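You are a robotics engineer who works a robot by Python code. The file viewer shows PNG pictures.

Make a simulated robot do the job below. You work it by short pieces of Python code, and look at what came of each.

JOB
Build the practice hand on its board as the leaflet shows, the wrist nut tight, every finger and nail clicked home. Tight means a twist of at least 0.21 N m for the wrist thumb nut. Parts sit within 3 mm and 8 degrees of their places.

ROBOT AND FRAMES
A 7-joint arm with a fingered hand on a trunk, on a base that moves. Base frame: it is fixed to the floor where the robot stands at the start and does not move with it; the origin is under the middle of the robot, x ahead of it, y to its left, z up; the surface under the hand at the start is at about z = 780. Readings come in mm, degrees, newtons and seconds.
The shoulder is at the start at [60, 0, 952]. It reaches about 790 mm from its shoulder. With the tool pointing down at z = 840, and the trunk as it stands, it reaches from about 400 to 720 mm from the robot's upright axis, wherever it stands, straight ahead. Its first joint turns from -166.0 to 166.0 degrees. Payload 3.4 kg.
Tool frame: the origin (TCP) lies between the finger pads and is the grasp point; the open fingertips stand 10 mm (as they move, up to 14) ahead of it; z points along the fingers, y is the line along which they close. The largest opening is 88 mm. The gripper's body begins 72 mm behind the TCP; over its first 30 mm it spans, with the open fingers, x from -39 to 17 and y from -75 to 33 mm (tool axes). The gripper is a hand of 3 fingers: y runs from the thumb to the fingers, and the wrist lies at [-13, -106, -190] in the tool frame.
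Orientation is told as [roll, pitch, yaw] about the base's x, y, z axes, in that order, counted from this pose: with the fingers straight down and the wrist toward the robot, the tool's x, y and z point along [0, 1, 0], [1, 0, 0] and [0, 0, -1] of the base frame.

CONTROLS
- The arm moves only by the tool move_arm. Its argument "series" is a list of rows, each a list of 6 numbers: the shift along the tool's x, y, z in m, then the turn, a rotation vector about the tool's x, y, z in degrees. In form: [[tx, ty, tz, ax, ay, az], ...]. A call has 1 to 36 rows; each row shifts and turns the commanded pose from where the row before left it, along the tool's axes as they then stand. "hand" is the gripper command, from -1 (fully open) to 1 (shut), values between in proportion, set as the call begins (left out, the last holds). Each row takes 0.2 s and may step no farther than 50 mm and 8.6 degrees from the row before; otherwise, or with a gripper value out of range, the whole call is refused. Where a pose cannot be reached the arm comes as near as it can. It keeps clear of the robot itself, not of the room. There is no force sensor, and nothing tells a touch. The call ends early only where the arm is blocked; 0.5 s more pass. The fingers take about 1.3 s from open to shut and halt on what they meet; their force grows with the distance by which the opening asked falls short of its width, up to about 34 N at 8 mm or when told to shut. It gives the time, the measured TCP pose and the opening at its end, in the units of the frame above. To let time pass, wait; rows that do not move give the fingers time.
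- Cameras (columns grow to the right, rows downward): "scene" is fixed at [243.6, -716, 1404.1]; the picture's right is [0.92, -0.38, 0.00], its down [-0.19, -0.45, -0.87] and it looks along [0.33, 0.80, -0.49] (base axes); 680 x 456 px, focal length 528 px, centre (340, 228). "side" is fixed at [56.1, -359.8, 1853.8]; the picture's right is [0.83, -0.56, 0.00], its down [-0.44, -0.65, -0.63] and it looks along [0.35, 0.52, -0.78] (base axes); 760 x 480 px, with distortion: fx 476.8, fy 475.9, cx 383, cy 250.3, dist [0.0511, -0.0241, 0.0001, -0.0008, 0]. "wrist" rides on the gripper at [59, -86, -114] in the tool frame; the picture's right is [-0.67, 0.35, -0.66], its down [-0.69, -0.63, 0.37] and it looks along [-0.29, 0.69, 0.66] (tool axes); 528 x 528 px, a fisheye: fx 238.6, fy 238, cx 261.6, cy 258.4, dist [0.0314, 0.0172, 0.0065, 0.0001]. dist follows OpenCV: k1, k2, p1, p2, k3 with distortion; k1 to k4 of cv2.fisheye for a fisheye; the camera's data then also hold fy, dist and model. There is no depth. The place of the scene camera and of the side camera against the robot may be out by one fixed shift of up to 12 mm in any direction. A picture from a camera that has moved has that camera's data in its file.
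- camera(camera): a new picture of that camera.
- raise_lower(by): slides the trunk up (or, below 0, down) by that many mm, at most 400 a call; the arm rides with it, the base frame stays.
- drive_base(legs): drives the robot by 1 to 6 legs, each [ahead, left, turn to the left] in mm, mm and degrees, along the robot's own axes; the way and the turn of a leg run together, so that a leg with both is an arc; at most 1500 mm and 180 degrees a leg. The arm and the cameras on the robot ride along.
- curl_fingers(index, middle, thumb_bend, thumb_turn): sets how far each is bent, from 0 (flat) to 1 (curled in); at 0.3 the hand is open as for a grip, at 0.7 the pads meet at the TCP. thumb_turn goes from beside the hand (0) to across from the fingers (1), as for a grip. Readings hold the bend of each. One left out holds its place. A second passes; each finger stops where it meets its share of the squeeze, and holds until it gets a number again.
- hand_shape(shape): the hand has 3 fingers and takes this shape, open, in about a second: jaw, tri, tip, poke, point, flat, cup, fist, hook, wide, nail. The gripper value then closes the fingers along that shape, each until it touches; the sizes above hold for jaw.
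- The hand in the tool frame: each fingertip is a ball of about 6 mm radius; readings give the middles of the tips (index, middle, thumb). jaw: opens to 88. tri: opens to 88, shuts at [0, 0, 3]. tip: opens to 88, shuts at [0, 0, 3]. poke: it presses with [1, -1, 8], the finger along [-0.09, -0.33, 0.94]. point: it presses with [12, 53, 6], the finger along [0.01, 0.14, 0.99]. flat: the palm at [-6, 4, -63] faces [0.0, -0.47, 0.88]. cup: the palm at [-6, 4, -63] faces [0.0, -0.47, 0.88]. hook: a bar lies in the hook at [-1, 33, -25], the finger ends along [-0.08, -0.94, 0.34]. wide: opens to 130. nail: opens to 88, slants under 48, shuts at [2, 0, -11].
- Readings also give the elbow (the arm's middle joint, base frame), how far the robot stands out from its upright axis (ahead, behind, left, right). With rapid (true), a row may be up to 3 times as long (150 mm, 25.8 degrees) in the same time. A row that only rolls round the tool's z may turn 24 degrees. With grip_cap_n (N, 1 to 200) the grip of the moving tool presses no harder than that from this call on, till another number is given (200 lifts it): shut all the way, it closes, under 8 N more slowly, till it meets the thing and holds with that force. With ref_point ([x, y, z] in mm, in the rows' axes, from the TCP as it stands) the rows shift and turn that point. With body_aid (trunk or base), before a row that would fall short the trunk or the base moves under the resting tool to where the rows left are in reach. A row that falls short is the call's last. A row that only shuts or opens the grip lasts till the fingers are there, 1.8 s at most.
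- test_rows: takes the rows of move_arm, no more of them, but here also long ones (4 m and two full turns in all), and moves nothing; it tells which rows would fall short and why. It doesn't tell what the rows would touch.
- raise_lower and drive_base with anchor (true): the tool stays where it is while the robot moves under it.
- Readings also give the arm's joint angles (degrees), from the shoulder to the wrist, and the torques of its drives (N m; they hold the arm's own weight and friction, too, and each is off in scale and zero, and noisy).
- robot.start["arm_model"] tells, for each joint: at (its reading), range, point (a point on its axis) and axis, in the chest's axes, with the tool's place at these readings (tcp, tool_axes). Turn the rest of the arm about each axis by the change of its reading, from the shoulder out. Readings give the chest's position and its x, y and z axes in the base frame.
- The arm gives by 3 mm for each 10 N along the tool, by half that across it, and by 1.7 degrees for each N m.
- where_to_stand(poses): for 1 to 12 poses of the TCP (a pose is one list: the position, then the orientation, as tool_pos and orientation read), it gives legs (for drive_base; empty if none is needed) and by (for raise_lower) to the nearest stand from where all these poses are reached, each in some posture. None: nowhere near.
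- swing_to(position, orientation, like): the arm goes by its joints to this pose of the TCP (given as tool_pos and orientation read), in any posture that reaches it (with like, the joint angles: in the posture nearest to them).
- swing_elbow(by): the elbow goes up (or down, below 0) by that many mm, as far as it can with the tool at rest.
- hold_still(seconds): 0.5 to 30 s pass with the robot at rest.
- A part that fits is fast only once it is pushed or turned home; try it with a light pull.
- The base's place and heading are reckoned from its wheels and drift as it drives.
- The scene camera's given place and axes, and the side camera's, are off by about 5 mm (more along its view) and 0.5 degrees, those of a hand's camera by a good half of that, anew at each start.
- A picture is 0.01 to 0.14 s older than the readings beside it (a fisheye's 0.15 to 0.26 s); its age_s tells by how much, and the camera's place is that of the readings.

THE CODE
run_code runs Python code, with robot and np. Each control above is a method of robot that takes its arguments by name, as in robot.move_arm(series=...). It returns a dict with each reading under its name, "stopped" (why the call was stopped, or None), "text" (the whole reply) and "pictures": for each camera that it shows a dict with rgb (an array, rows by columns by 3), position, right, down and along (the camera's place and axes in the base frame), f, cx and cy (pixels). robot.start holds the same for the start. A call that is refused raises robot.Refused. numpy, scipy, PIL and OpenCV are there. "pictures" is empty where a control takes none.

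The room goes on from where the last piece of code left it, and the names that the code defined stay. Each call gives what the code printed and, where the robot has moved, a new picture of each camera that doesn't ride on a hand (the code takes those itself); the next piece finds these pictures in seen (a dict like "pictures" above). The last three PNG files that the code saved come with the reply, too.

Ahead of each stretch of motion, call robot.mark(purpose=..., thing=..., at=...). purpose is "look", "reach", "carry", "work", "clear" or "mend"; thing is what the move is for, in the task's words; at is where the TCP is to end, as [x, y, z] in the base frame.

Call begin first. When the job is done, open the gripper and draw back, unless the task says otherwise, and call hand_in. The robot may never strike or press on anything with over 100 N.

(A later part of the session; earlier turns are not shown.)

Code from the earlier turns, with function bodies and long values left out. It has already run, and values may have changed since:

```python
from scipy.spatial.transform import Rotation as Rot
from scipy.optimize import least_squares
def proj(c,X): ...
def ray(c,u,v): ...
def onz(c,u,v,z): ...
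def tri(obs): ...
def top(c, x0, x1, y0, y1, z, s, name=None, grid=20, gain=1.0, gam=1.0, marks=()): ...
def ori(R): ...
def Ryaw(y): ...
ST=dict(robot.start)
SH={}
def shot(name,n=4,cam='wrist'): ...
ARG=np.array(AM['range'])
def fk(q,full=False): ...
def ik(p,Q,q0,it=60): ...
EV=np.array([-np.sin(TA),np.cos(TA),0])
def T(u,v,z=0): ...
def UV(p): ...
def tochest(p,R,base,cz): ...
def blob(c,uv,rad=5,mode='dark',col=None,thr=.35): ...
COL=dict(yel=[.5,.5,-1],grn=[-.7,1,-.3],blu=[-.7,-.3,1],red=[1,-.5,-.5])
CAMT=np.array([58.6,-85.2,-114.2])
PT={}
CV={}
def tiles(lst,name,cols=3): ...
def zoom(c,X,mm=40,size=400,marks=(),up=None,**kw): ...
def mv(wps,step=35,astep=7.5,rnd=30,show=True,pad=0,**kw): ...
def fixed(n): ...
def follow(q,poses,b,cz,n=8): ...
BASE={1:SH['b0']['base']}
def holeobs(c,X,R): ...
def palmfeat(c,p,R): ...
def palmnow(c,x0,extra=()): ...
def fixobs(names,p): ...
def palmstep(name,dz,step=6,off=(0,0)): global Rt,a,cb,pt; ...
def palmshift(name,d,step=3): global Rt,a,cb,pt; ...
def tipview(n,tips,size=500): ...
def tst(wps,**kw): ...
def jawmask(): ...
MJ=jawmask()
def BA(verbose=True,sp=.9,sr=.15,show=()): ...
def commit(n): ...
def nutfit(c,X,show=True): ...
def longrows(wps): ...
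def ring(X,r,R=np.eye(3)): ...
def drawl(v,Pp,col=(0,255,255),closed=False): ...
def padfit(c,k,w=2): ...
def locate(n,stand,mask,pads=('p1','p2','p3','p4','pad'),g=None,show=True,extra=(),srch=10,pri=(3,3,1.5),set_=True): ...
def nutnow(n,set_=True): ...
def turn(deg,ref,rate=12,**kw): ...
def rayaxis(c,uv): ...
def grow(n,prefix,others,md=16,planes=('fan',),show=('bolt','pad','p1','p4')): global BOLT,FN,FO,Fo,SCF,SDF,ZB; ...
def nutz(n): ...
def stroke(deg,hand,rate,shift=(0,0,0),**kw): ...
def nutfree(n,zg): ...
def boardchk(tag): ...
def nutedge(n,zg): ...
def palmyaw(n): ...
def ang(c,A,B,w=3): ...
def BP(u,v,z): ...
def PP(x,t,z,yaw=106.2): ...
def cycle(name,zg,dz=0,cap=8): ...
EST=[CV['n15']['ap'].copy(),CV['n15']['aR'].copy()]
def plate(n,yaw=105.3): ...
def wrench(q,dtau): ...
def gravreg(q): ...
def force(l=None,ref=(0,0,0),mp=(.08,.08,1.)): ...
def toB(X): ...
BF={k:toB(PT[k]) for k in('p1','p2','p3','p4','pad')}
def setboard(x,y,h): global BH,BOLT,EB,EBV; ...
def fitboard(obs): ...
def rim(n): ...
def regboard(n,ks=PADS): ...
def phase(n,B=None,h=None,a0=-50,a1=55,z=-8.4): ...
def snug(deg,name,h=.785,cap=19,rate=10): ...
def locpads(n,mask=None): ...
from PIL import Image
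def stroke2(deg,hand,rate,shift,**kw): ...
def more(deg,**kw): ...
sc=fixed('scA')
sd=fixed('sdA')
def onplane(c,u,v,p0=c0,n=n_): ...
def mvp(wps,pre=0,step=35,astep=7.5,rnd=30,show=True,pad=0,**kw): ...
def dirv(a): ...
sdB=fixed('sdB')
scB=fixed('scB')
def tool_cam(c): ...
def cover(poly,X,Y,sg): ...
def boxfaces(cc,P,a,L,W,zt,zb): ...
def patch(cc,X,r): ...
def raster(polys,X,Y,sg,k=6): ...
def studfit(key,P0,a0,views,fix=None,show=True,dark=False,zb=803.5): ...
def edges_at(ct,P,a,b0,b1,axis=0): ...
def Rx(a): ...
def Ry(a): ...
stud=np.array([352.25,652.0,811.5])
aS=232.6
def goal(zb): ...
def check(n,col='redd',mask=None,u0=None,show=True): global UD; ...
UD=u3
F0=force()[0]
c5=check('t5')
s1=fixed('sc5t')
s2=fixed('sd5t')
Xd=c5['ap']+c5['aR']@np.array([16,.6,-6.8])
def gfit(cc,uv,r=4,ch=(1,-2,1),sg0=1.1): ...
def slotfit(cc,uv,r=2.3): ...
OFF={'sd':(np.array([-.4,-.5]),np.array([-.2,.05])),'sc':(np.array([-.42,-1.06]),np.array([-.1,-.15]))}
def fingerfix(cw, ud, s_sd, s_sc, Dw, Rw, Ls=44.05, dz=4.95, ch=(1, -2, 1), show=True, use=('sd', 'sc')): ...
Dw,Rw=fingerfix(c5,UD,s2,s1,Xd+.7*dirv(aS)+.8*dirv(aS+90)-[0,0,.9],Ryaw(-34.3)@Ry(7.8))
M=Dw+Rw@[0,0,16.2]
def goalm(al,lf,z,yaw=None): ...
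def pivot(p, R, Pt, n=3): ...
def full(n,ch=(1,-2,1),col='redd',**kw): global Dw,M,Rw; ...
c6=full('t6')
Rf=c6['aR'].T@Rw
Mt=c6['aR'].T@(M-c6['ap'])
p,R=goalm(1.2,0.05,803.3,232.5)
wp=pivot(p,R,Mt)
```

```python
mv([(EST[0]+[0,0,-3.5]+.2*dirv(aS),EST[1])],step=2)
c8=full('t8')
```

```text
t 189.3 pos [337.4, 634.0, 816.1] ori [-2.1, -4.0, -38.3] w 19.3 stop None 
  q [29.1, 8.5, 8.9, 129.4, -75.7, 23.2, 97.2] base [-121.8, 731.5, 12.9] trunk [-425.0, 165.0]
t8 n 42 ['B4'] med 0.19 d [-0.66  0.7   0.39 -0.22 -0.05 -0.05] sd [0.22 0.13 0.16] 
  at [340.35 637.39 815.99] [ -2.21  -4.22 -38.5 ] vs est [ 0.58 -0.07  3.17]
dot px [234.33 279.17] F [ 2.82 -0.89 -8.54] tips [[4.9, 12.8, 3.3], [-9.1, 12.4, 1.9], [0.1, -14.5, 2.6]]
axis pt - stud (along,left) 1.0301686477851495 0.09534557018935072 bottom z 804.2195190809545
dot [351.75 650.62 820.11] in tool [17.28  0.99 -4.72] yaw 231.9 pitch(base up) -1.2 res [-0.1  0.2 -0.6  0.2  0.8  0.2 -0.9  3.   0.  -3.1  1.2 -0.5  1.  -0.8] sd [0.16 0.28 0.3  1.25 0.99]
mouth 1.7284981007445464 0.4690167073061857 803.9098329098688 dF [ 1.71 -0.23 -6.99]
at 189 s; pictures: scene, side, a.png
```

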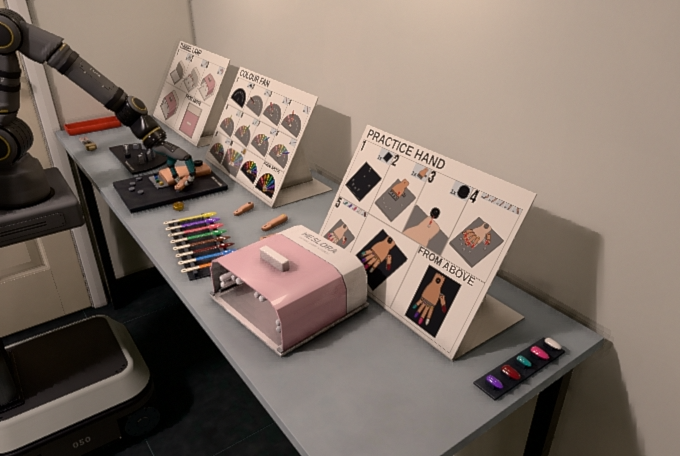

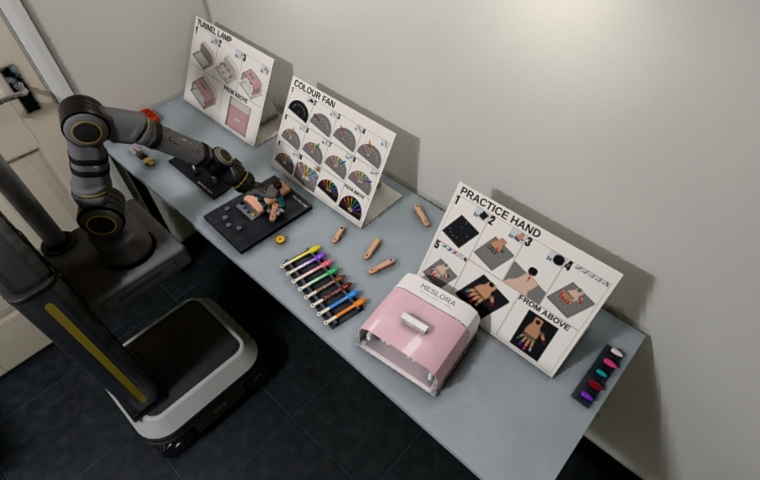

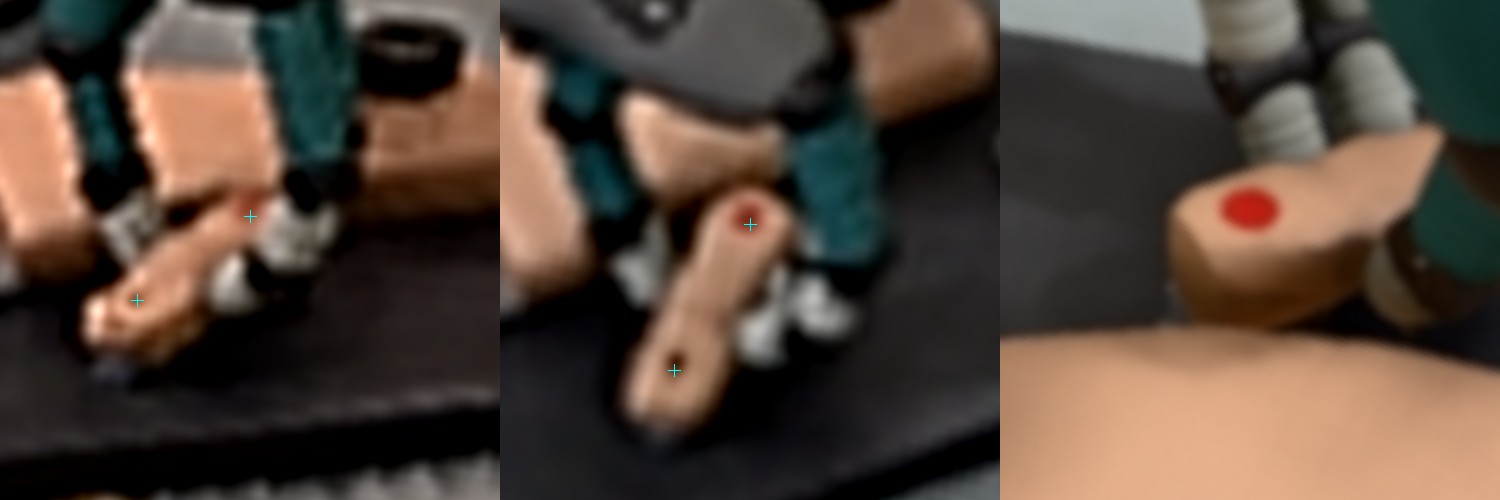

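```python
mv([(EST[0]+[0,0,-4],EST[1])],step=2,hand=.88,grip_cap_n=16)
c9=full('t9')
```

```text
t 190.6 pos [337.2, 634.5, 815.6] ori [-2.1, -4.1, -38.6] w 18.8 stop None 
  q [29.0, 8.7, 8.8, 129.4, -76.4, 23.2, 98.0] base [-121.8, 731.5, 12.9] trunk [-425.0, 165.0]
t9 n 42 ['B4'] med 0.18 d [ 0.34  0.81  0.03 -0.17 -0.18  0.02] sd [0.22 0.13 0.16] 
  at [340.4  637.55 814.97] [ -2.14  -4.32 -38.58] vs est [0.63 0.09 6.14]
dot px [235.45 278.37] F [  2.02  -0.52 -14.02] tips [[4.9, 12.8, 3.3], [-9.1, 12.4, 1.9], [-0.4, -13.9, 2.5]]
axis pt - stud (along,left) 0.8719455931678086 0.07179243789431008 bottom z 803.2125002744566
dot [351.92 650.84 820.33] in tool [17.36  1.12 -5.95] yaw 231.7 pitch(base up) -0.7 res [ 0.   0.  -0.9 -0.2  0.7 -0.4 -1.   2.8 -0.8 -2.1  0.4  1.7  1.1 -0.8] sd [0.18 0.32 0.35 1.29 1.06]
mouth 1.3105999478678616 0.5007178229407104 804.1326091120852 dF [  0.91   0.14 -12.47]
at 191 s; pictures: scene, side, a.png
```

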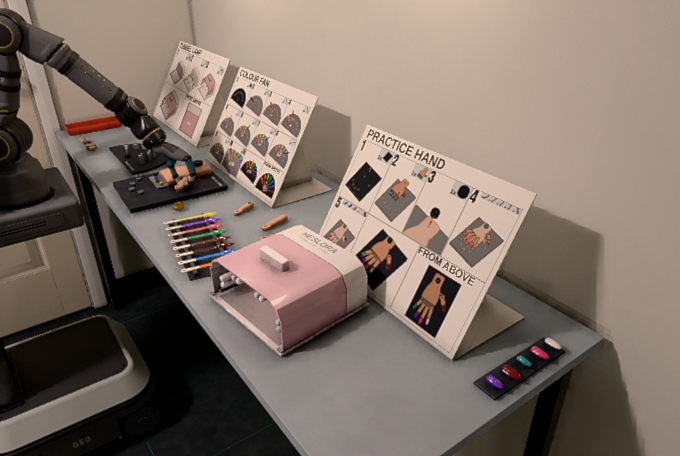

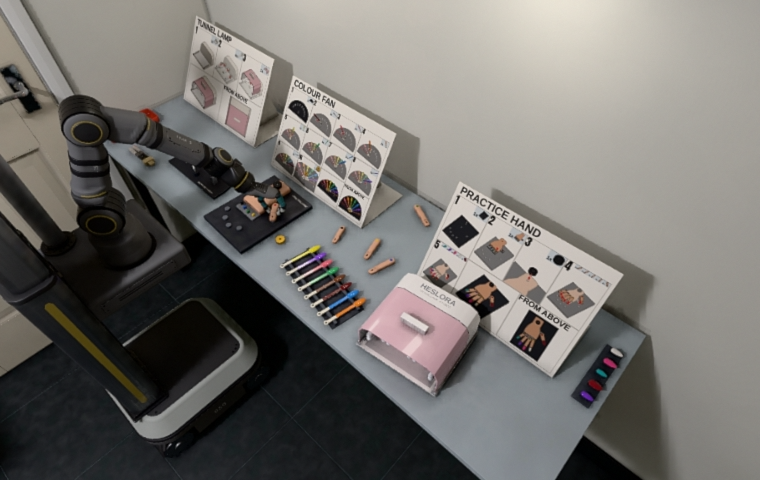

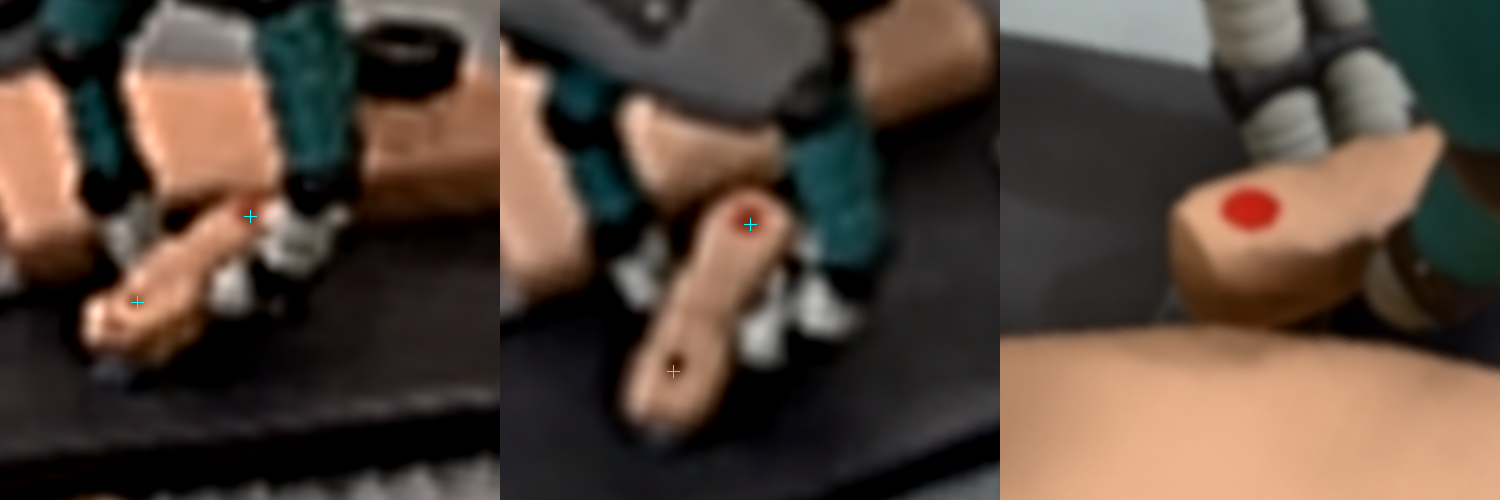

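```python
mv([(np.r_[EST[0][:2],818.0],EST[1])],step=4)
c10=full('t10')
```

```text
t 191.9 pos [337.9, 633.8, 817.7] ori [-2.2, -3.8, -38.5] w 17.9 stop None 
  q [29.2, 8.1, 9.0, 129.4, -74.3, 23.3, 95.8] base [-121.8, 731.5, 12.9] trunk [-425.0, 165.0]
t10 n 43 ['B4'] med 0.19 d [-0.75  0.47 -1.06 -0.26 -0.12 -0.04] sd [0.22 0.12 0.16] 
  at [340.27 637.52 816.91] [ -2.26  -4.07 -38.6 ] vs est [ 0.5   0.06 -1.09]
dot px [233.48 279.25] F [ 2.7  -1.13  0.45] tips [[4.9, 12.8, 3.3], [-9.1, 12.9, 2.6], [-0.4, -13.9, 2.5]]
axis pt - stud (along,left) 0.9777283658452943 -0.01900138605555802 bottom z 805.1175707832036
dot [351.76 651.14 820.68] in tool [17.65  0.75 -4.43] yaw 232.0 pitch(base up) -0.1 res [ 0.  -0.2 -0.6 -0.9 -0.2  1.7 -1.1  2.7 -0.3 -3.9 -0.3  3.2  1.2 -0.8] sd [0.18 0.36 0.4  1.34 1.1 ]
mouth 1.0068582987651749 0.12721134684901142 804.4812397037836 dF [ 1.59 -0.47  2.  ]
at 192 s; pictures: scene, side, a.png
```

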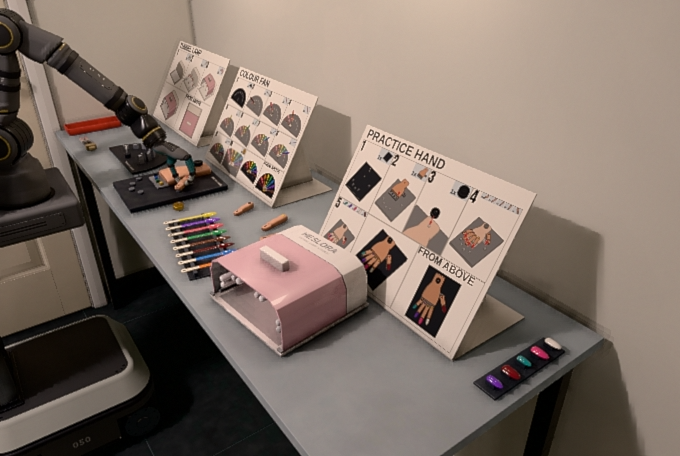

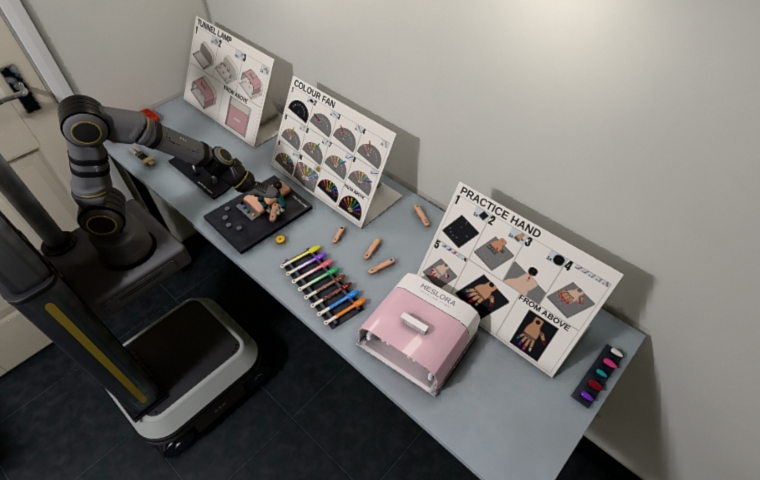

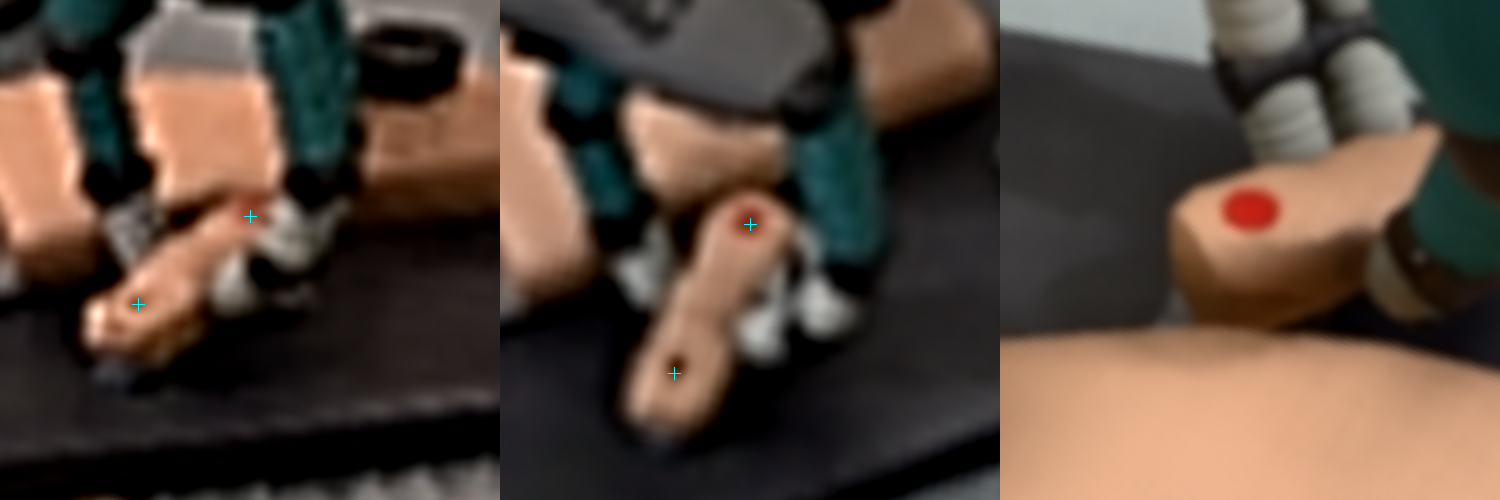

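```python
mv([(EST[0]+[0,0,2],EST[1])],step=4)
c11=full('t11')
```

```text
t 192.7 pos [337.3, 633.7, 817.4] ori [-2.3, -3.7, -38.5] w 17.2 stop None 
  q [29.1, 7.9, 9.0, 129.4, -73.9, 23.5, 95.4] base [-121.8, 731.5, 12.9] trunk [-425.0, 165.0]
t11 n 45 ['B4'] med 0.20 d [-0.27  0.51 -0.2  -0.22 -0.2  -0.01] sd [0.22 0.12 0.16] 
  at [340.14 637.53 817.55] [ -2.31  -4.05 -38.56] vs est [ 0.37  0.06 -2.45]
dot px [233.05 279.42] F [2.02 1.19 5.35] tips [[4.9, 12.8, 3.3], [-9.1, 12.9, 2.6], [-0.4, -13.9, 2.5]]
axis pt - stud (along,left) 1.0568346667622945 -0.1427273581467299 bottom z 805.7375389388527
dot [351.72 651.02 820.73] in tool [17.63  0.87 -3.85] yaw 232.0 pitch(base up) -0.1 res [-0.  -0.3 -0.8 -0.6 -0.2  1.8 -1.   2.8 -0.1 -4.2 -0.6  3.2  1.1 -0.8] sd [0.19 0.36 0.41 1.35 1.08]
mouth 1.1248209541970962 0.15816660632127597 804.5331057751511 dF [0.91 1.86 6.9 ]
at 193 s; pictures: scene, side, a.png
```

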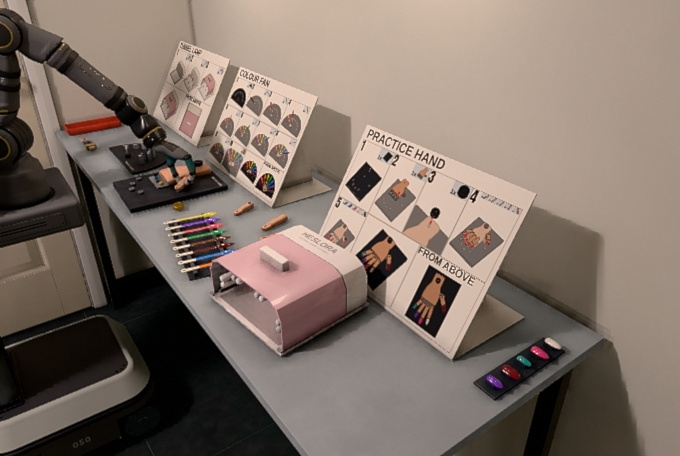

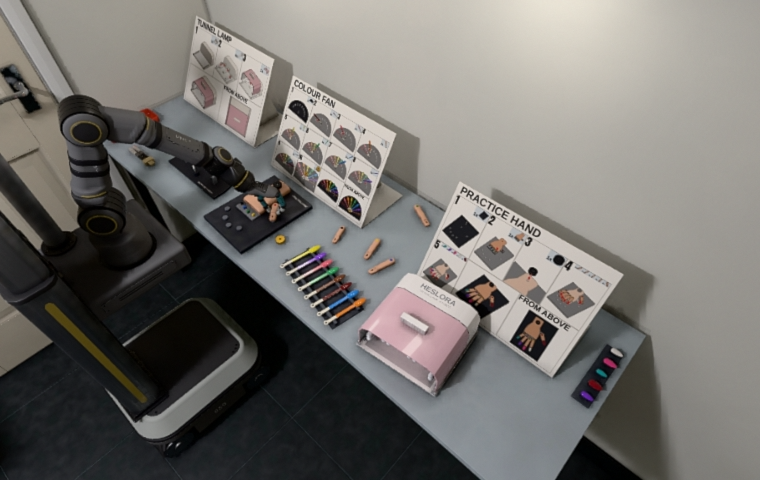

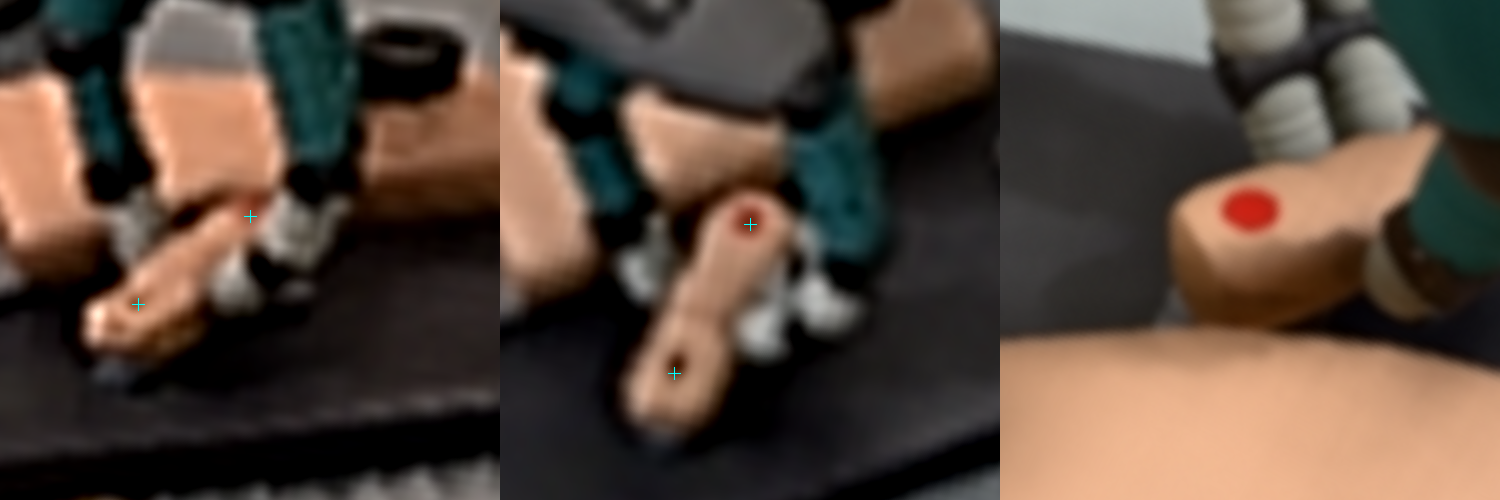

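```python
THUMB=dict(dot=Dw.copy(),yaw=232.3)
Image.fromarray(np.hstack([top(s_,420,780,260,540,795,2.6,grid=20,gam=.8) for s_ in(sdB,scB)])).save('/tmp/a.png')
for n in CV:
    if n[0] in 'wbnqt':
        o=[]
        for X in([490,500,796],[548,398,796],[540,312,796],[728,447,796]):
            q=proj(CV[n],X);m=CV[n].get('mask',MJ)
            o.append(int(np.linalg.norm(CV[n]['position']-X)) if 5<q.min() and q.max()<522 and m[int(q[1]),int(q[0])] else 0)
        if any(o): print(n,o,end='; ')
```

```text
w0 [0, 0, 572, 752]; b0 [393, 465, 0, 578]; n7 [373, 0, 0, 0]; n8 [334, 432, 511, 0]; n19 [337, 441, 0, 0]; t0 [815, 929, 1006, 966]; t1 [805, 919, 997, 952]; t2 [805, 919, 998, 952]; t3 [344, 449, 0, 539]; t4 [337, 446, 0, 537]; t5 [336, 444, 0, 537]; t6 [336, 446, 0, 534]; t7 [334, 444, 0, 534]; t8 [334, 444, 0, 534]; t9 [334, 444, 0, 534]; t10 [334, 444, 0, 534]; t11 [334, 444, 0, 534];
at 193 s; pictures: a.png
```

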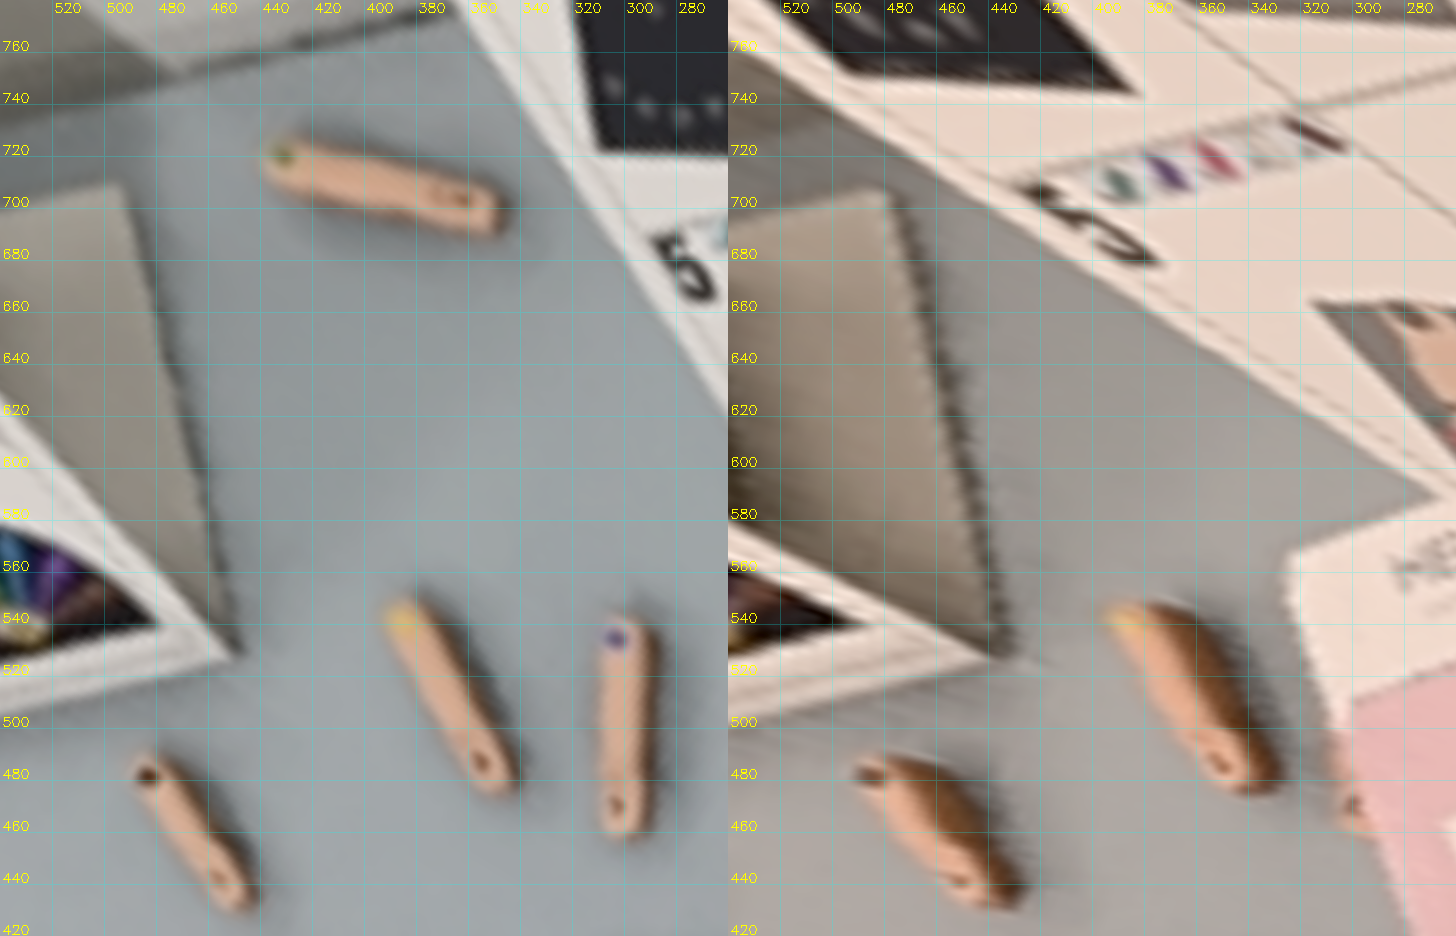

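```python
FD={'blk':((482,483.5),(442,456)),'yel':((542,386),(487,355)),'blu':((535,303.5),(470,303)),'grn':((720,431),(703,362))}
FG={}
for k,(a,b) in FD.items():
    ua=proj(sdB,np.r_[a,795.]);ub=blob(sdB,proj(sdB,np.r_[b,795.]),1,'dark',thr=.3)
    D=onz(sdB,*ua,796);S=onz(sdB,*ub,791);d=S-D;FG[k]=dict(D=D,S=S,a=np.degrees(np.arctan2(d[1],d[0]))%360,L=np.hypot(*d[:2]));print(k,D,S,FG[k]['a'],FG[k]['L'],UV(D))
for nm,(a,b) in dict(fanBR=((726,453),(546,414)),fanTR=((792,268),(636,194)),handTL=((920,363),(735,250)),handTR=((1246,549),(1074,388)),handBR=((1104,753),(904,717)),lampBL=((820,545),(603,451))).items():
    X,e=tri([(sd,a[0]/2-.25,a[1]/2-.25),(sc,b[0]/2-.25,b[1]/2-.25)]);print(nm,UV(X),e)
def toolgrid(s_,cw,mm=330,size=700):
    p,R=cw['ap'],cw['aR'];v=zoom(s_,p+R@[20,-60,-110],mm,size,sharp=.8,gam=.8)
    C=p+R@CAMT
    for ax,col in zip(np.eye(3),((255,0,0),(0,255,0),(0,128,255))): drawl(v,[C,C+R@ax*30],col)
    drawl(v,[p,p+R@[0,0,-72]],(255,255,0));return v['im']
tiles([toolgrid(scB,CV['t0']),toolgrid(sdB,CV['t0']),toolgrid(sc,CV['n29']),toolgrid(fixed('sct7'),CV['t7'])],'/tmp/a.png',2)
```

```text
blk [481.6 482.7 796. ] [443.6  458.97 791.  ] 211.9847525442724 44.79679361506901 [577.84 361.99 796.  ]
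yel [541.54 385.29 796.  ] [488.6  357.55 791.  ] 207.65209568151957 59.77109882158864 [614.33 253.6  796.  ]
blu [534.55 302.87 796.  ] [471.7  304.98 791.  ] 178.07980442568922 62.88251345380032 [588.98 174.86 796.  ]
grn [719.37 430.25 796.  ] [705.33 364.8  791.  ] 257.8926525718724 66.94119929991209 [797.72 257.4  796.  ]
fanBR [627.1  325.96 785.24] [2.29, 2.29]
fanTR [ 770.13  327.52 1044.73] [0.47, 0.47]
handTL [ 738.79   88.03 1044.14] [0.34, 0.34]
handTR [ 745.17 -330.18 1043.65] [0.84, 0.84]
handBR [ 595.62 -331.7   786.23] [0.15, 0.15]
lampBL [555.29  75.56 863.74] [3.93, 3.93]
at 193 s; pictures: a.png
```

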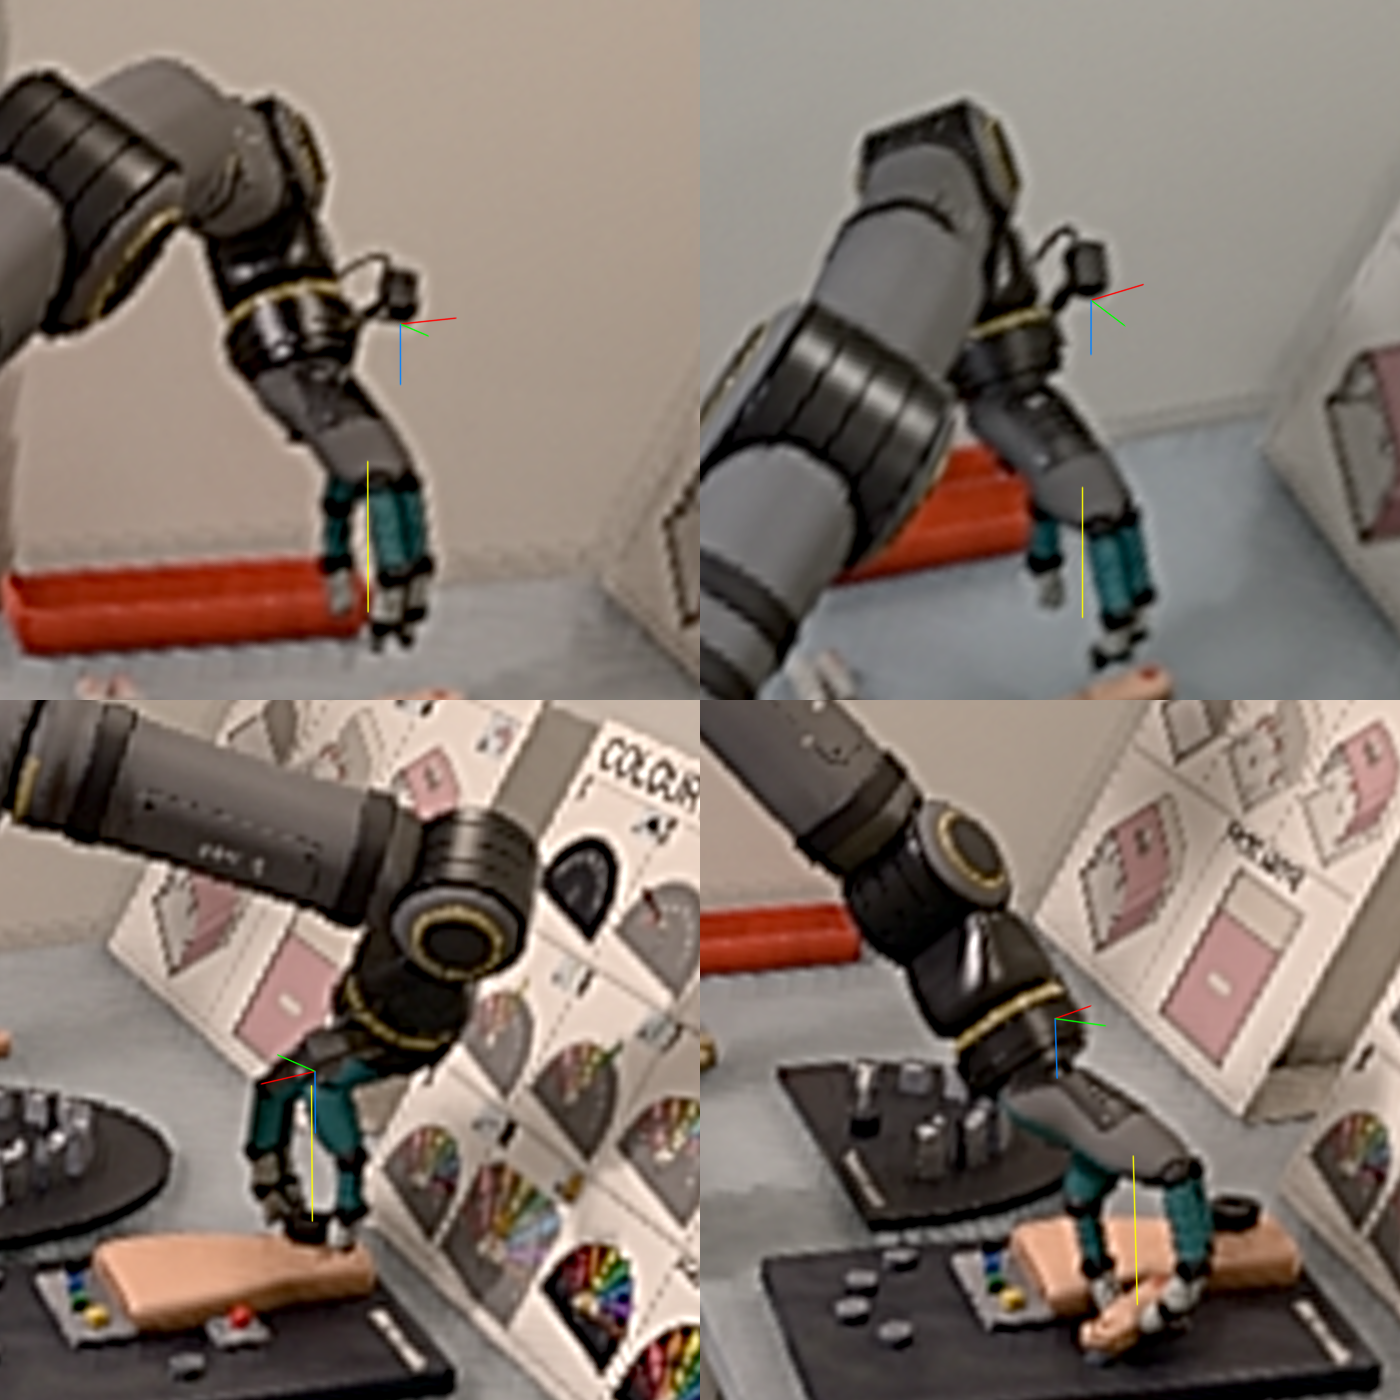

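```python
for n in('t0','t1','t2','t3','t7','t9'):
    s_=SH[n];u=blob(s_,(180,280) if n=='t0' else (233,279),8,'col',COL['redd']);print(n,np.round(np.array(u)-blob(s_,u,8,'col',[-.3,-.59,-.11],thr=.55),2),end='; ')
print()
PADK={'blk':'B1','blu':'B2','grn':'B3','yel':'B4'}
S0_={'yel':BP(*BF['yel']),'grn':BP(*BF['grn']),'blu':BP(*BF['blu']),'blk':BP(-112.7,28.5,811)}
STUD={}
for k,P0 in S0_.items():
    d=PT[PADK[k]]-P0;a=np.degrees(np.arctan2(d[1],d[0]))%360;o=[]
    for n in('t3','t4','t7','n30','n29'):
        x=studfit(k,P0,a,[n],fix={5:811.2,3:9,4:5},show=False,dark=k=='blk');o.append(x[[0,1,2,6]])
    o=np.array(o);P=np.r_[o[:,:2].mean(0),811.5];d=PT[PADK[k]]-P;a=np.degrees(np.arctan2(d[1],d[0]))%360
    STUD[k]=(P,a);print(k,P,'dir to pad %.1f len %.1f'%(a,np.hypot(*d[:2])),'\n',o.T.round(2))
```

```text
t0 [ 0.11 -0.2 ]; t1 [ 0.08 -0.19]; t2 [-0.28 -0.29]; t3 [ 0.24 -0.45]; t7 [-0.13 -0.12]; t9 [-0.28 -0.17]; 
yel [284.01 662.92 811.5 ] dir to pad 200.6 len 59.1 
 [[284.08 283.85 283.92 284.28 283.95]
 [662.63 662.72 662.56 663.32 663.36]
 [202.42 205.56 205.64 201.9  198.44]
 [  1.59   1.67   1.8    1.69   1.73]]
grn [275.91 683.35 811.5 ] dir to pad 190.7 len 68.8 
 [[276.17 275.92 275.99 276.35 275.09]
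 [683.04 683.16 683.08 683.65 683.84]
 [192.94 191.62 192.62 191.01 186.39]
 [  1.5    1.58   1.55   1.51   1.57]]
blu [274.89 704.98 811.5 ] dir to pad 180.9 len 62.7 
 [[274.96 274.69 274.92 275.33 274.54]
 [704.45 704.76 704.74 705.41 705.54]
 [183.52 182.82 183.35 179.13 176.27]
 [  1.62   1.68   1.71   1.6    1.57]]
blk [276.8  725.04 811.5 ] dir to pad 167.7 len 46.3 
 [[276.33 276.15 276.11 276.25 279.18]
 [730.05 722.2  722.14 723.71 727.12]
 [172.75 174.3  170.75 167.51 138.42]
 [  7.89   8.12   8.8    4.12   4.84]]
at 193 s; pictures: none, as the robot has not moved
```

```python
STUD={'yel':(np.array([284.35,663.1,812.3]),200.7),'grn':(np.array([276.25,683.4,812.3]),190.7),'blu':(np.array([275.15,704.95,812.3]),180.8),'blk':(np.array([276.6,724.6,812.3]),167.3)}
def studov(n,k,size=330):
    P,a=STUD[k];v=zoom(CV[n],P-[0,0,4],24,size,sharp=1,gam=.6,up=[1,0,0])
    q=[P+i*4.5*dirv(a)+j*2.5*dirv(a+90) for i,j in((1,1),(-1,1),(-1,-1),(1,-1))]
    drawl(v,[p-[0,0,.8] for p in q],closed=True);drawl(v,[p-[0,0,8] for p in q],(255,0,255),True);return v['im']
tiles([studov(n,k) for k in('blk','blu','yel') for n in('t3','t4','n30','n29','n21')],'/tmp/a.png',5)
```

```text
at 193 s; pictures: a.png
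```

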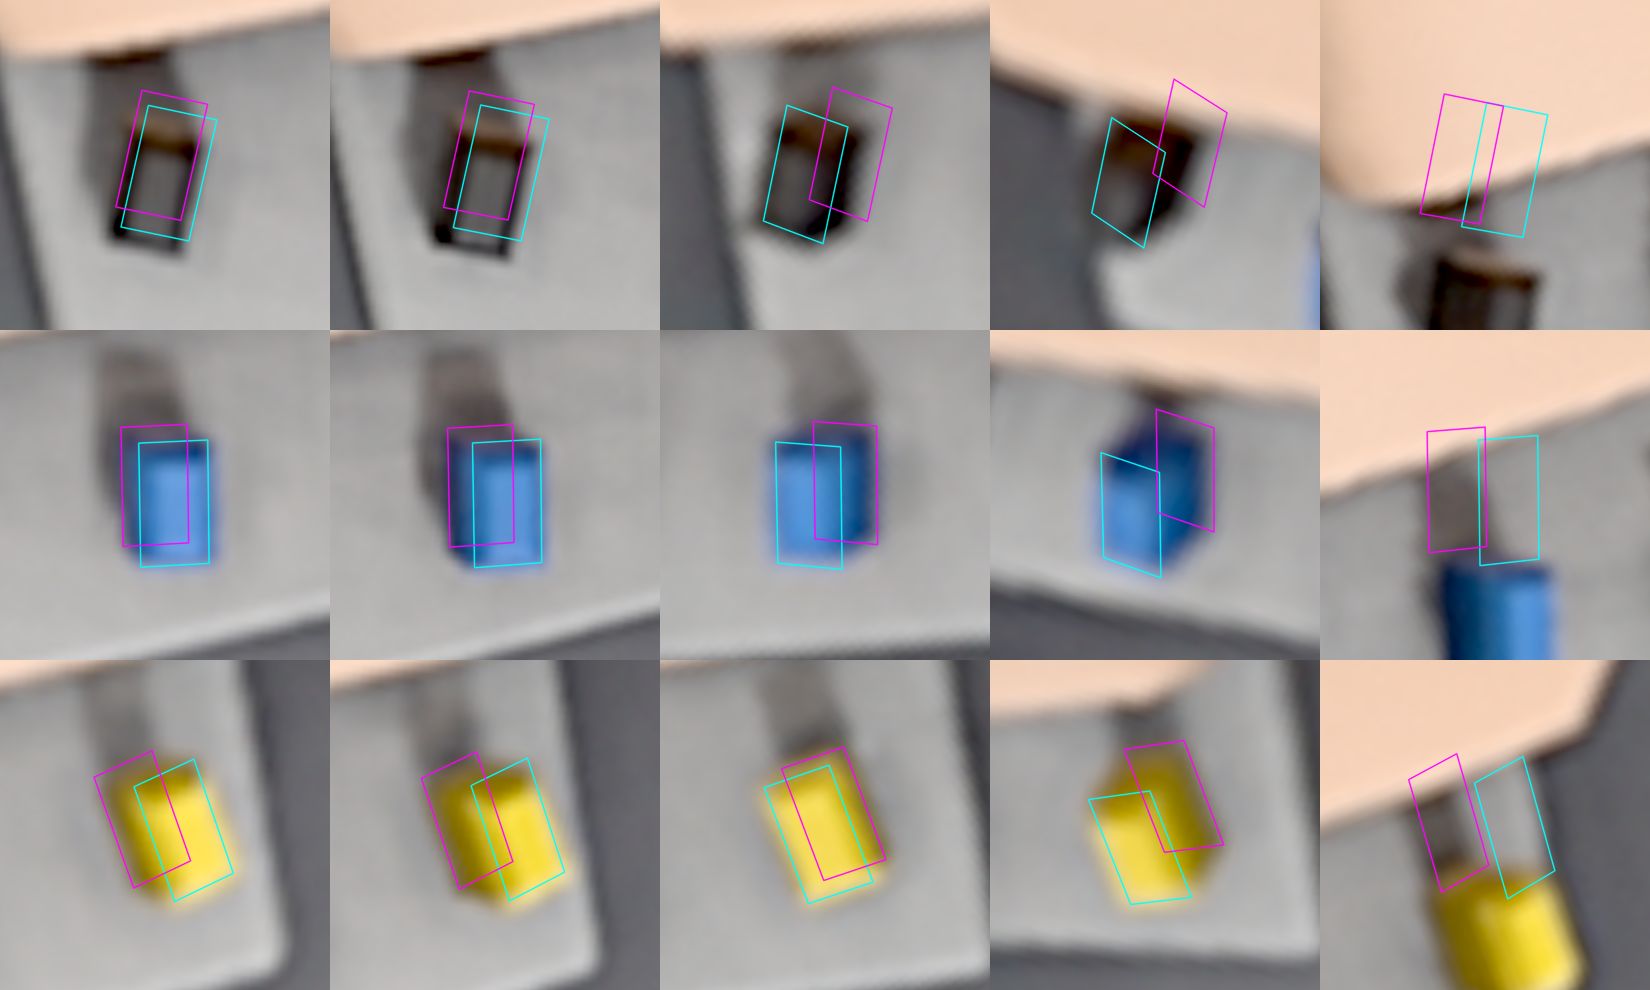

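```python
P=np.array([275.55,725.2,812.3]);d=PT['B1']-P;STUD['blk']=(P,np.degrees(np.arctan2(d[1],d[0]))%360);print(STUD['blk'],np.hypot(*d[:2]))
GRIP={'blk':17,'blu':44,'grn':50,'yel':45};PIT={'blk':0,'blu':0,'grn':12,'yel':0}
def pickpose(k,dz=0): return np.r_[FG[k]['D'][:2],792.3+dz]+GRIP[k]*dirv(FG[k]['a']),Ryaw(FG[k]['a']-270)@Ry(PIT[k])
def placepose(k,dz=0): return np.r_[STUD[k][0][:2],816.5+dz]+(GRIP[k]+1)*dirv(STUD[k][1]),Ryaw(STUD[k][1]-270)@Ry(PIT[k])
print((pickpose('grn')[1]@CAMT)@EV,(pickpose('grn')[1]@Ry(-12)@CAMT)@EV)
q0=np.array(ST['joint angles']);q0,_,_=follow(q0,[(EST[0]+[0,0,70],EST[1])],BASE[1],952.6)
for u,v,h in[(85,380,13),(85,340,13),(85,300,13),(85,260,13),(70,300,13)]:
    b=np.r_[T(u,v)[:2],h];q=q0.copy();o=[]
    for k in('blk','blu','grn','yel'):
        q,e,m=follow(q,[pickpose(k,70),pickpose(k)],b,952.6);o.append('%s pick e%.0f m%.0f q4 %.0f q6 %.0f'%(k,e,m,q[3],q[5]))
        q,e,m=follow(q,[pickpose(k,70),placepose(k,50),placepose(k)],b,952.6);o.append('place e%.0f m%.0f q4 %.0f q6 %.0f'%(e,m,q[3],q[5]));q,_,_=follow(q,[placepose(k,50)],b,952.6)
    print(u,v,h,' | '.join(o))
print(robot.where_to_stand(poses=[[*map(float,p),*map(float,ori(R))] for k in GRIP for p,R in(pickpose(k),placepose(k))])['text'])
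```

```text
(array([275.55, 725.2 , 812.3 ]), np.float64(167.5936755173637)) 45.088189425178236
66.55517636011943 89.21482802693563
85 380 13 blk pick e0 m23 q4 112 q6 57 | place e4 m0 q4 79 q6 97 | blu pick e0 m8 q4 99 q6 58 | place e0 m5 q4 94 q6 91 | grn pick e0 m21 q4 54 q6 31 | place e1 m0 q4 111 q6 81 | yel pick e0 m12 q4 109 q6 40 | place e0 m21 q4 115 q6 79
85 340 13 blk pick e0 m23 q4 109 q6 62 | place e5 m0 q4 66 q6 103 | blu pick e0 m7 q4 100 q6 59 | place e0 m5 q4 83 q6 95 | grn pick e0 m20 q4 60 q6 28 | place e1 m0 q4 101 q6 85 | yel pick e0 m11 q4 110 q6 44 | place e0 m20 q4 106 q6 82
85 300 13 blk pick e0 m23 q4 106 q6 67 | place e15 m0 q4 49 q6 110 | blu pick e0 m7 q4 101 q6 61 | place e0 m6 q4 70 q6 100 | grn pick e0 m18 q4 64 q6 26 | place e0 m1 q4 90 q6 88 | yel pick e0 m11 q4 109 q6 47 | place e0 m21 q4 96 q6 86
85 260 13 blk pick e0 m22 q4 101 q6 71 | place e76 m0 q4 12 q6 115 | blu pick e0 m7 q4 101 q6 63 | place e0 m0 q4 52 q6 108 | grn pick e0 m13 q4 66 q6 24 | place e0 m5 q4 77 q6 93 | yel pick e0 m13 q4 107 q6 49 | place e0 m18 q4 84 q6 90
70 300 13 blk pick e0 m23 q4 102 q6 67 | place e33 m0 q4 43 q6 113 | blu pick e0 m10 q4 97 q6 62 | place e0 m7 q4 67 q6 101 | grn pick e0 m18 q4 56 q6 29 | place e0 m5 q4 88 q6 88 | yel pick e0 m14 q4 105 q6 47 | place e0 m23 q4 93 q6 85
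legs: [[150.0, -300.0, 0.0]]
by: -100.0
at 193 s; pictures: scene, side
```

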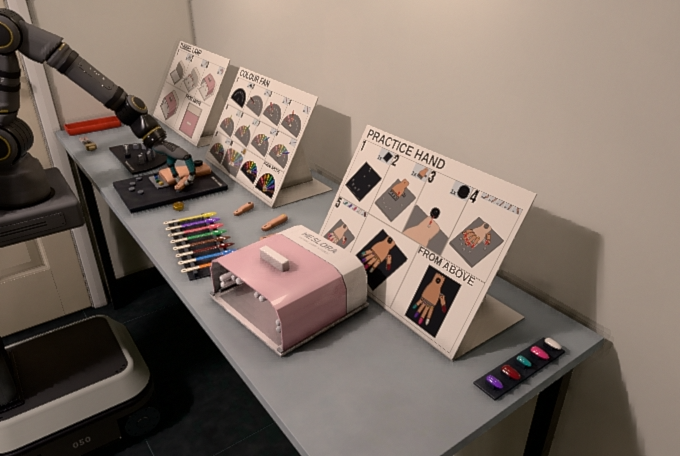

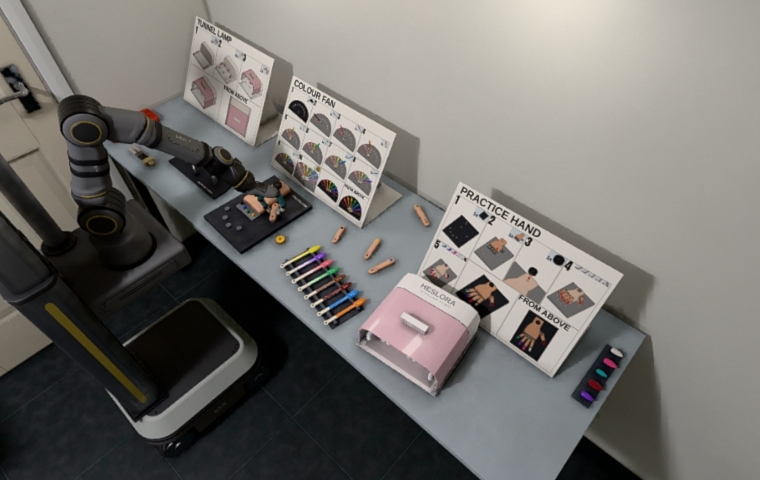

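```python
print(ARG)
for u,v,h in[(85,420,13),(85,460,13),(85,500,13),(85,540,13),(70,500,13)]:
    b=np.r_[T(u,v)[:2],h];q=q0.copy();print(u,v,h)
    for k in('blk','blu','grn','yel'):
        q,e,m=follow(q,[pickpose(k,70),pickpose(k)],b,952.6);s='  %s pick e%.0f m%.0f %s'%(k,e,m,q.round())
        q,e,m=follow(q,[pickpose(k,70),placepose(k,50),placepose(k)],b,952.6);print(s,'place e%.0f m%.0f %s'%(e,m,q.round()));q,_,_=follow(q,[placepose(k,50)],b,952.6)
```

```text
[[-164.  164.]
 [ -84.  118.]
 [-147.  147.]
 [   2.  147.]
 [-164.  164.]
 [-115.  115.]
 [-172.  172.]]
85 420 13
  blk pick e0 m23 [ 13.  23.  20. 114. -60.  53. 118.] place e3 m0 [-35.  35.  17.  90. -17.  94. 172.]
  blu pick e0 m9 [ 11.  34.  -8.  96. -40.  57. 112.] place e0 m5 [-34.  27.  21. 104. -22.  88. 167.]
  grn pick e0 m23 [ 33.  66.  28.  45. -23.  36.  14.] place e3 m0 [-40.  16.  20. 120. -31.  78. 172.]
  yel pick e0 m14 [ -1.  27. -14. 107. -46.  39.  99.] place e0 m21 [-37.  12.  15. 123. -30.  76. 150.]
85 460 13
  blk pick e0 m24 [ 16.  23.  17. 114. -61.  48. 114.] place e0 m0 [-24.  31.  25.  99. -21.  91. 172.]
  blu pick e0 m11 [ 22.  36.  -1.  91. -45.  57. 110.] place e0 m6 [-22.  22.  30. 112. -25.  85. 166.]
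  grn pick e2 m12 [ 35.  75.  36.  28. -27.  44.   7.] place e2 m0 [-20.  11.  36. 128. -34.  76. 172.]
  yel pick e0 m15 [ 16.  28.  -1. 105. -53.  39.  99.] place e0 m16 [-16.   8.  31. 130. -33.  73. 148.]
85 500 13
  blk pick e0 m24 [ 19.  23.  13. 113. -61.  44. 109.] place e0 m1 [-12.  27.  33. 106. -25.  88. 171.]
  blu pick e0 m14 [ 31.  39.   6.  86. -50.  58. 107.] place e0 m8 [ -9.  18.  38. 120. -28.  83. 164.]
  grn pick e16 m10 [ 34.  84.  48.  12. -36.  50.  -1.] place e1020 m0 [-164.  118.   62.    2.  -29.  115. -159.]
  yel pick e1071 m0 [-164.  111.  104.    2.   13.  115. -165.] place e1019 m0 [-164.   73.   67.    2.  -25.  115. -116.]
85 540 13
  blk pick e0 m25 [ 22.  24.  10. 111. -61.  40. 104.] place e0 m6 [ -8.  22.  31. 113. -25.  85. 166.]
  blu pick e0 m20 [ 34.  43.   4.  79. -48.  57. 101.] place e0 m14 [ -5.  12.  36. 126. -28.  79. 158.]
  grn pick e31 m10 [ 41.  80.  46.  22. -33.  43.  -1.] place e1055 m0 [-164.  118.   68.    2.  -21.  115. -163.]
  yel pick e1073 m0 [-164.   58.  100.    2.   10.  115. -108.] place e1074 m0 [-164.  118.   63.    2.  -28.  115. -166.]
70 500 13
  blk pick e0 m25 [ 18.  26.  13. 109. -60.  45. 108.] place e0 m3 [-13.  29.  30. 103. -26.  89. 169.]
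  blu pick e0 m15 [ 30.  42.   6.  81. -49.  60. 106.] place e0 m9 [-10.  20.  36. 117. -29.  83. 163.]
  grn pick e25 m3 [ 31.  87.  50.   5. -37.  50.  -2.] place e1048 m0 [-164.  118.   67.    2.  -29.  115. -172.]
  yel pick e1086 m0 [-164.   97.  110.    2.   14.  115. -159.] place e1063 m0 [-164.   99.   60.    2.  -36.  115. -160.]
at 193 s; pictures: none, as the robot has not moved
```

```python
def swivel(q,p,R,b,steps=(-12,-8,-4,0,4,8,12)):
    out={};pc,Qc=tochest(p,R,b,952.6)
    for sgn in(1,-1):
        qq=q.copy();prev=None
        for i in range(13):
            qq,e=ik(pc,Qc,qq,40);a,A,pts,ax=fk(qq,True)
            if i*sgn in steps: out[i*sgn]=(qq.round(),round(e,1),(pts[3]+[0,0,952.6]).round())
            J=np.vstack([np.cross(ax,a-pts).T,200*ax.T]);nv=np.linalg.svd(J)[2][-1]
            nv=nv*(np.sign(nv[2])*sgn if prev is None else np.sign(nv@prev));prev=nv;qq=qq+nv*7
    return [out[k] for k in sorted(out)]
b=np.r_[T(85,450)[:2],13]
for k in('blk','grn'):
    q,e,m=follow(q0,[pickpose('blk',70),placepose(k,50),placepose(k)],b,952.6)
    for o in swivel(q,*placepose(k),b): print(k,*o)
```

```text
blk [-75.  35. -38.  97.   4.  88. 150.] 0.0 [ 127.  160. 1150.]
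blk [-59.  31. -18.  97.  -5.  88. 158.] 0.0 [ 152.  133. 1160.]
blk [-43.  30.   2.  97. -13.  89. 165.] 0.0 [ 176.  109. 1162.]
blk [-27.  32.  23.  97. -20.  91. 172.] 0.0 [ 200.   85. 1158.]
blk [-27.  32.  23.  97. -20.  91. 172.] 0.5 [ 201.   85. 1158.]
blk [-27.  32.  23.  97. -20.  91. 172.] 0.5 [ 201.   85. 1158.]
blk [-27.  32.  23.  97. -20.  91. 172.] 0.5 [ 201.   85. 1158.]
grn [-83.  12. -28. 126. -24.  72. 164.] 0.0 [  87.   80. 1202.]
grn [-64.  11.  -8. 126. -27.  73. 167.] 0.0 [ 101.   70. 1203.]
grn [-45.  11.  12. 126. -30.  75. 170.] 0.0 [ 114.   62. 1202.]
grn [-26.  12.  32. 126. -34.  77. 172.] 2.5 [ 129.   52. 1201.]
grn [-24.  12.  33. 126. -34.  77. 172.] 3.3 [ 130.   51. 1201.]
grn [-24.  12.  33. 126. -34.  77. 172.] 3.3 [ 130.   51. 1201.]
grn [-24.  12.  33. 126. -34.  77. 172.] 3.3 [ 130.   51. 1201.]
at 193 s; pictures: none, as the robot has not moved
```

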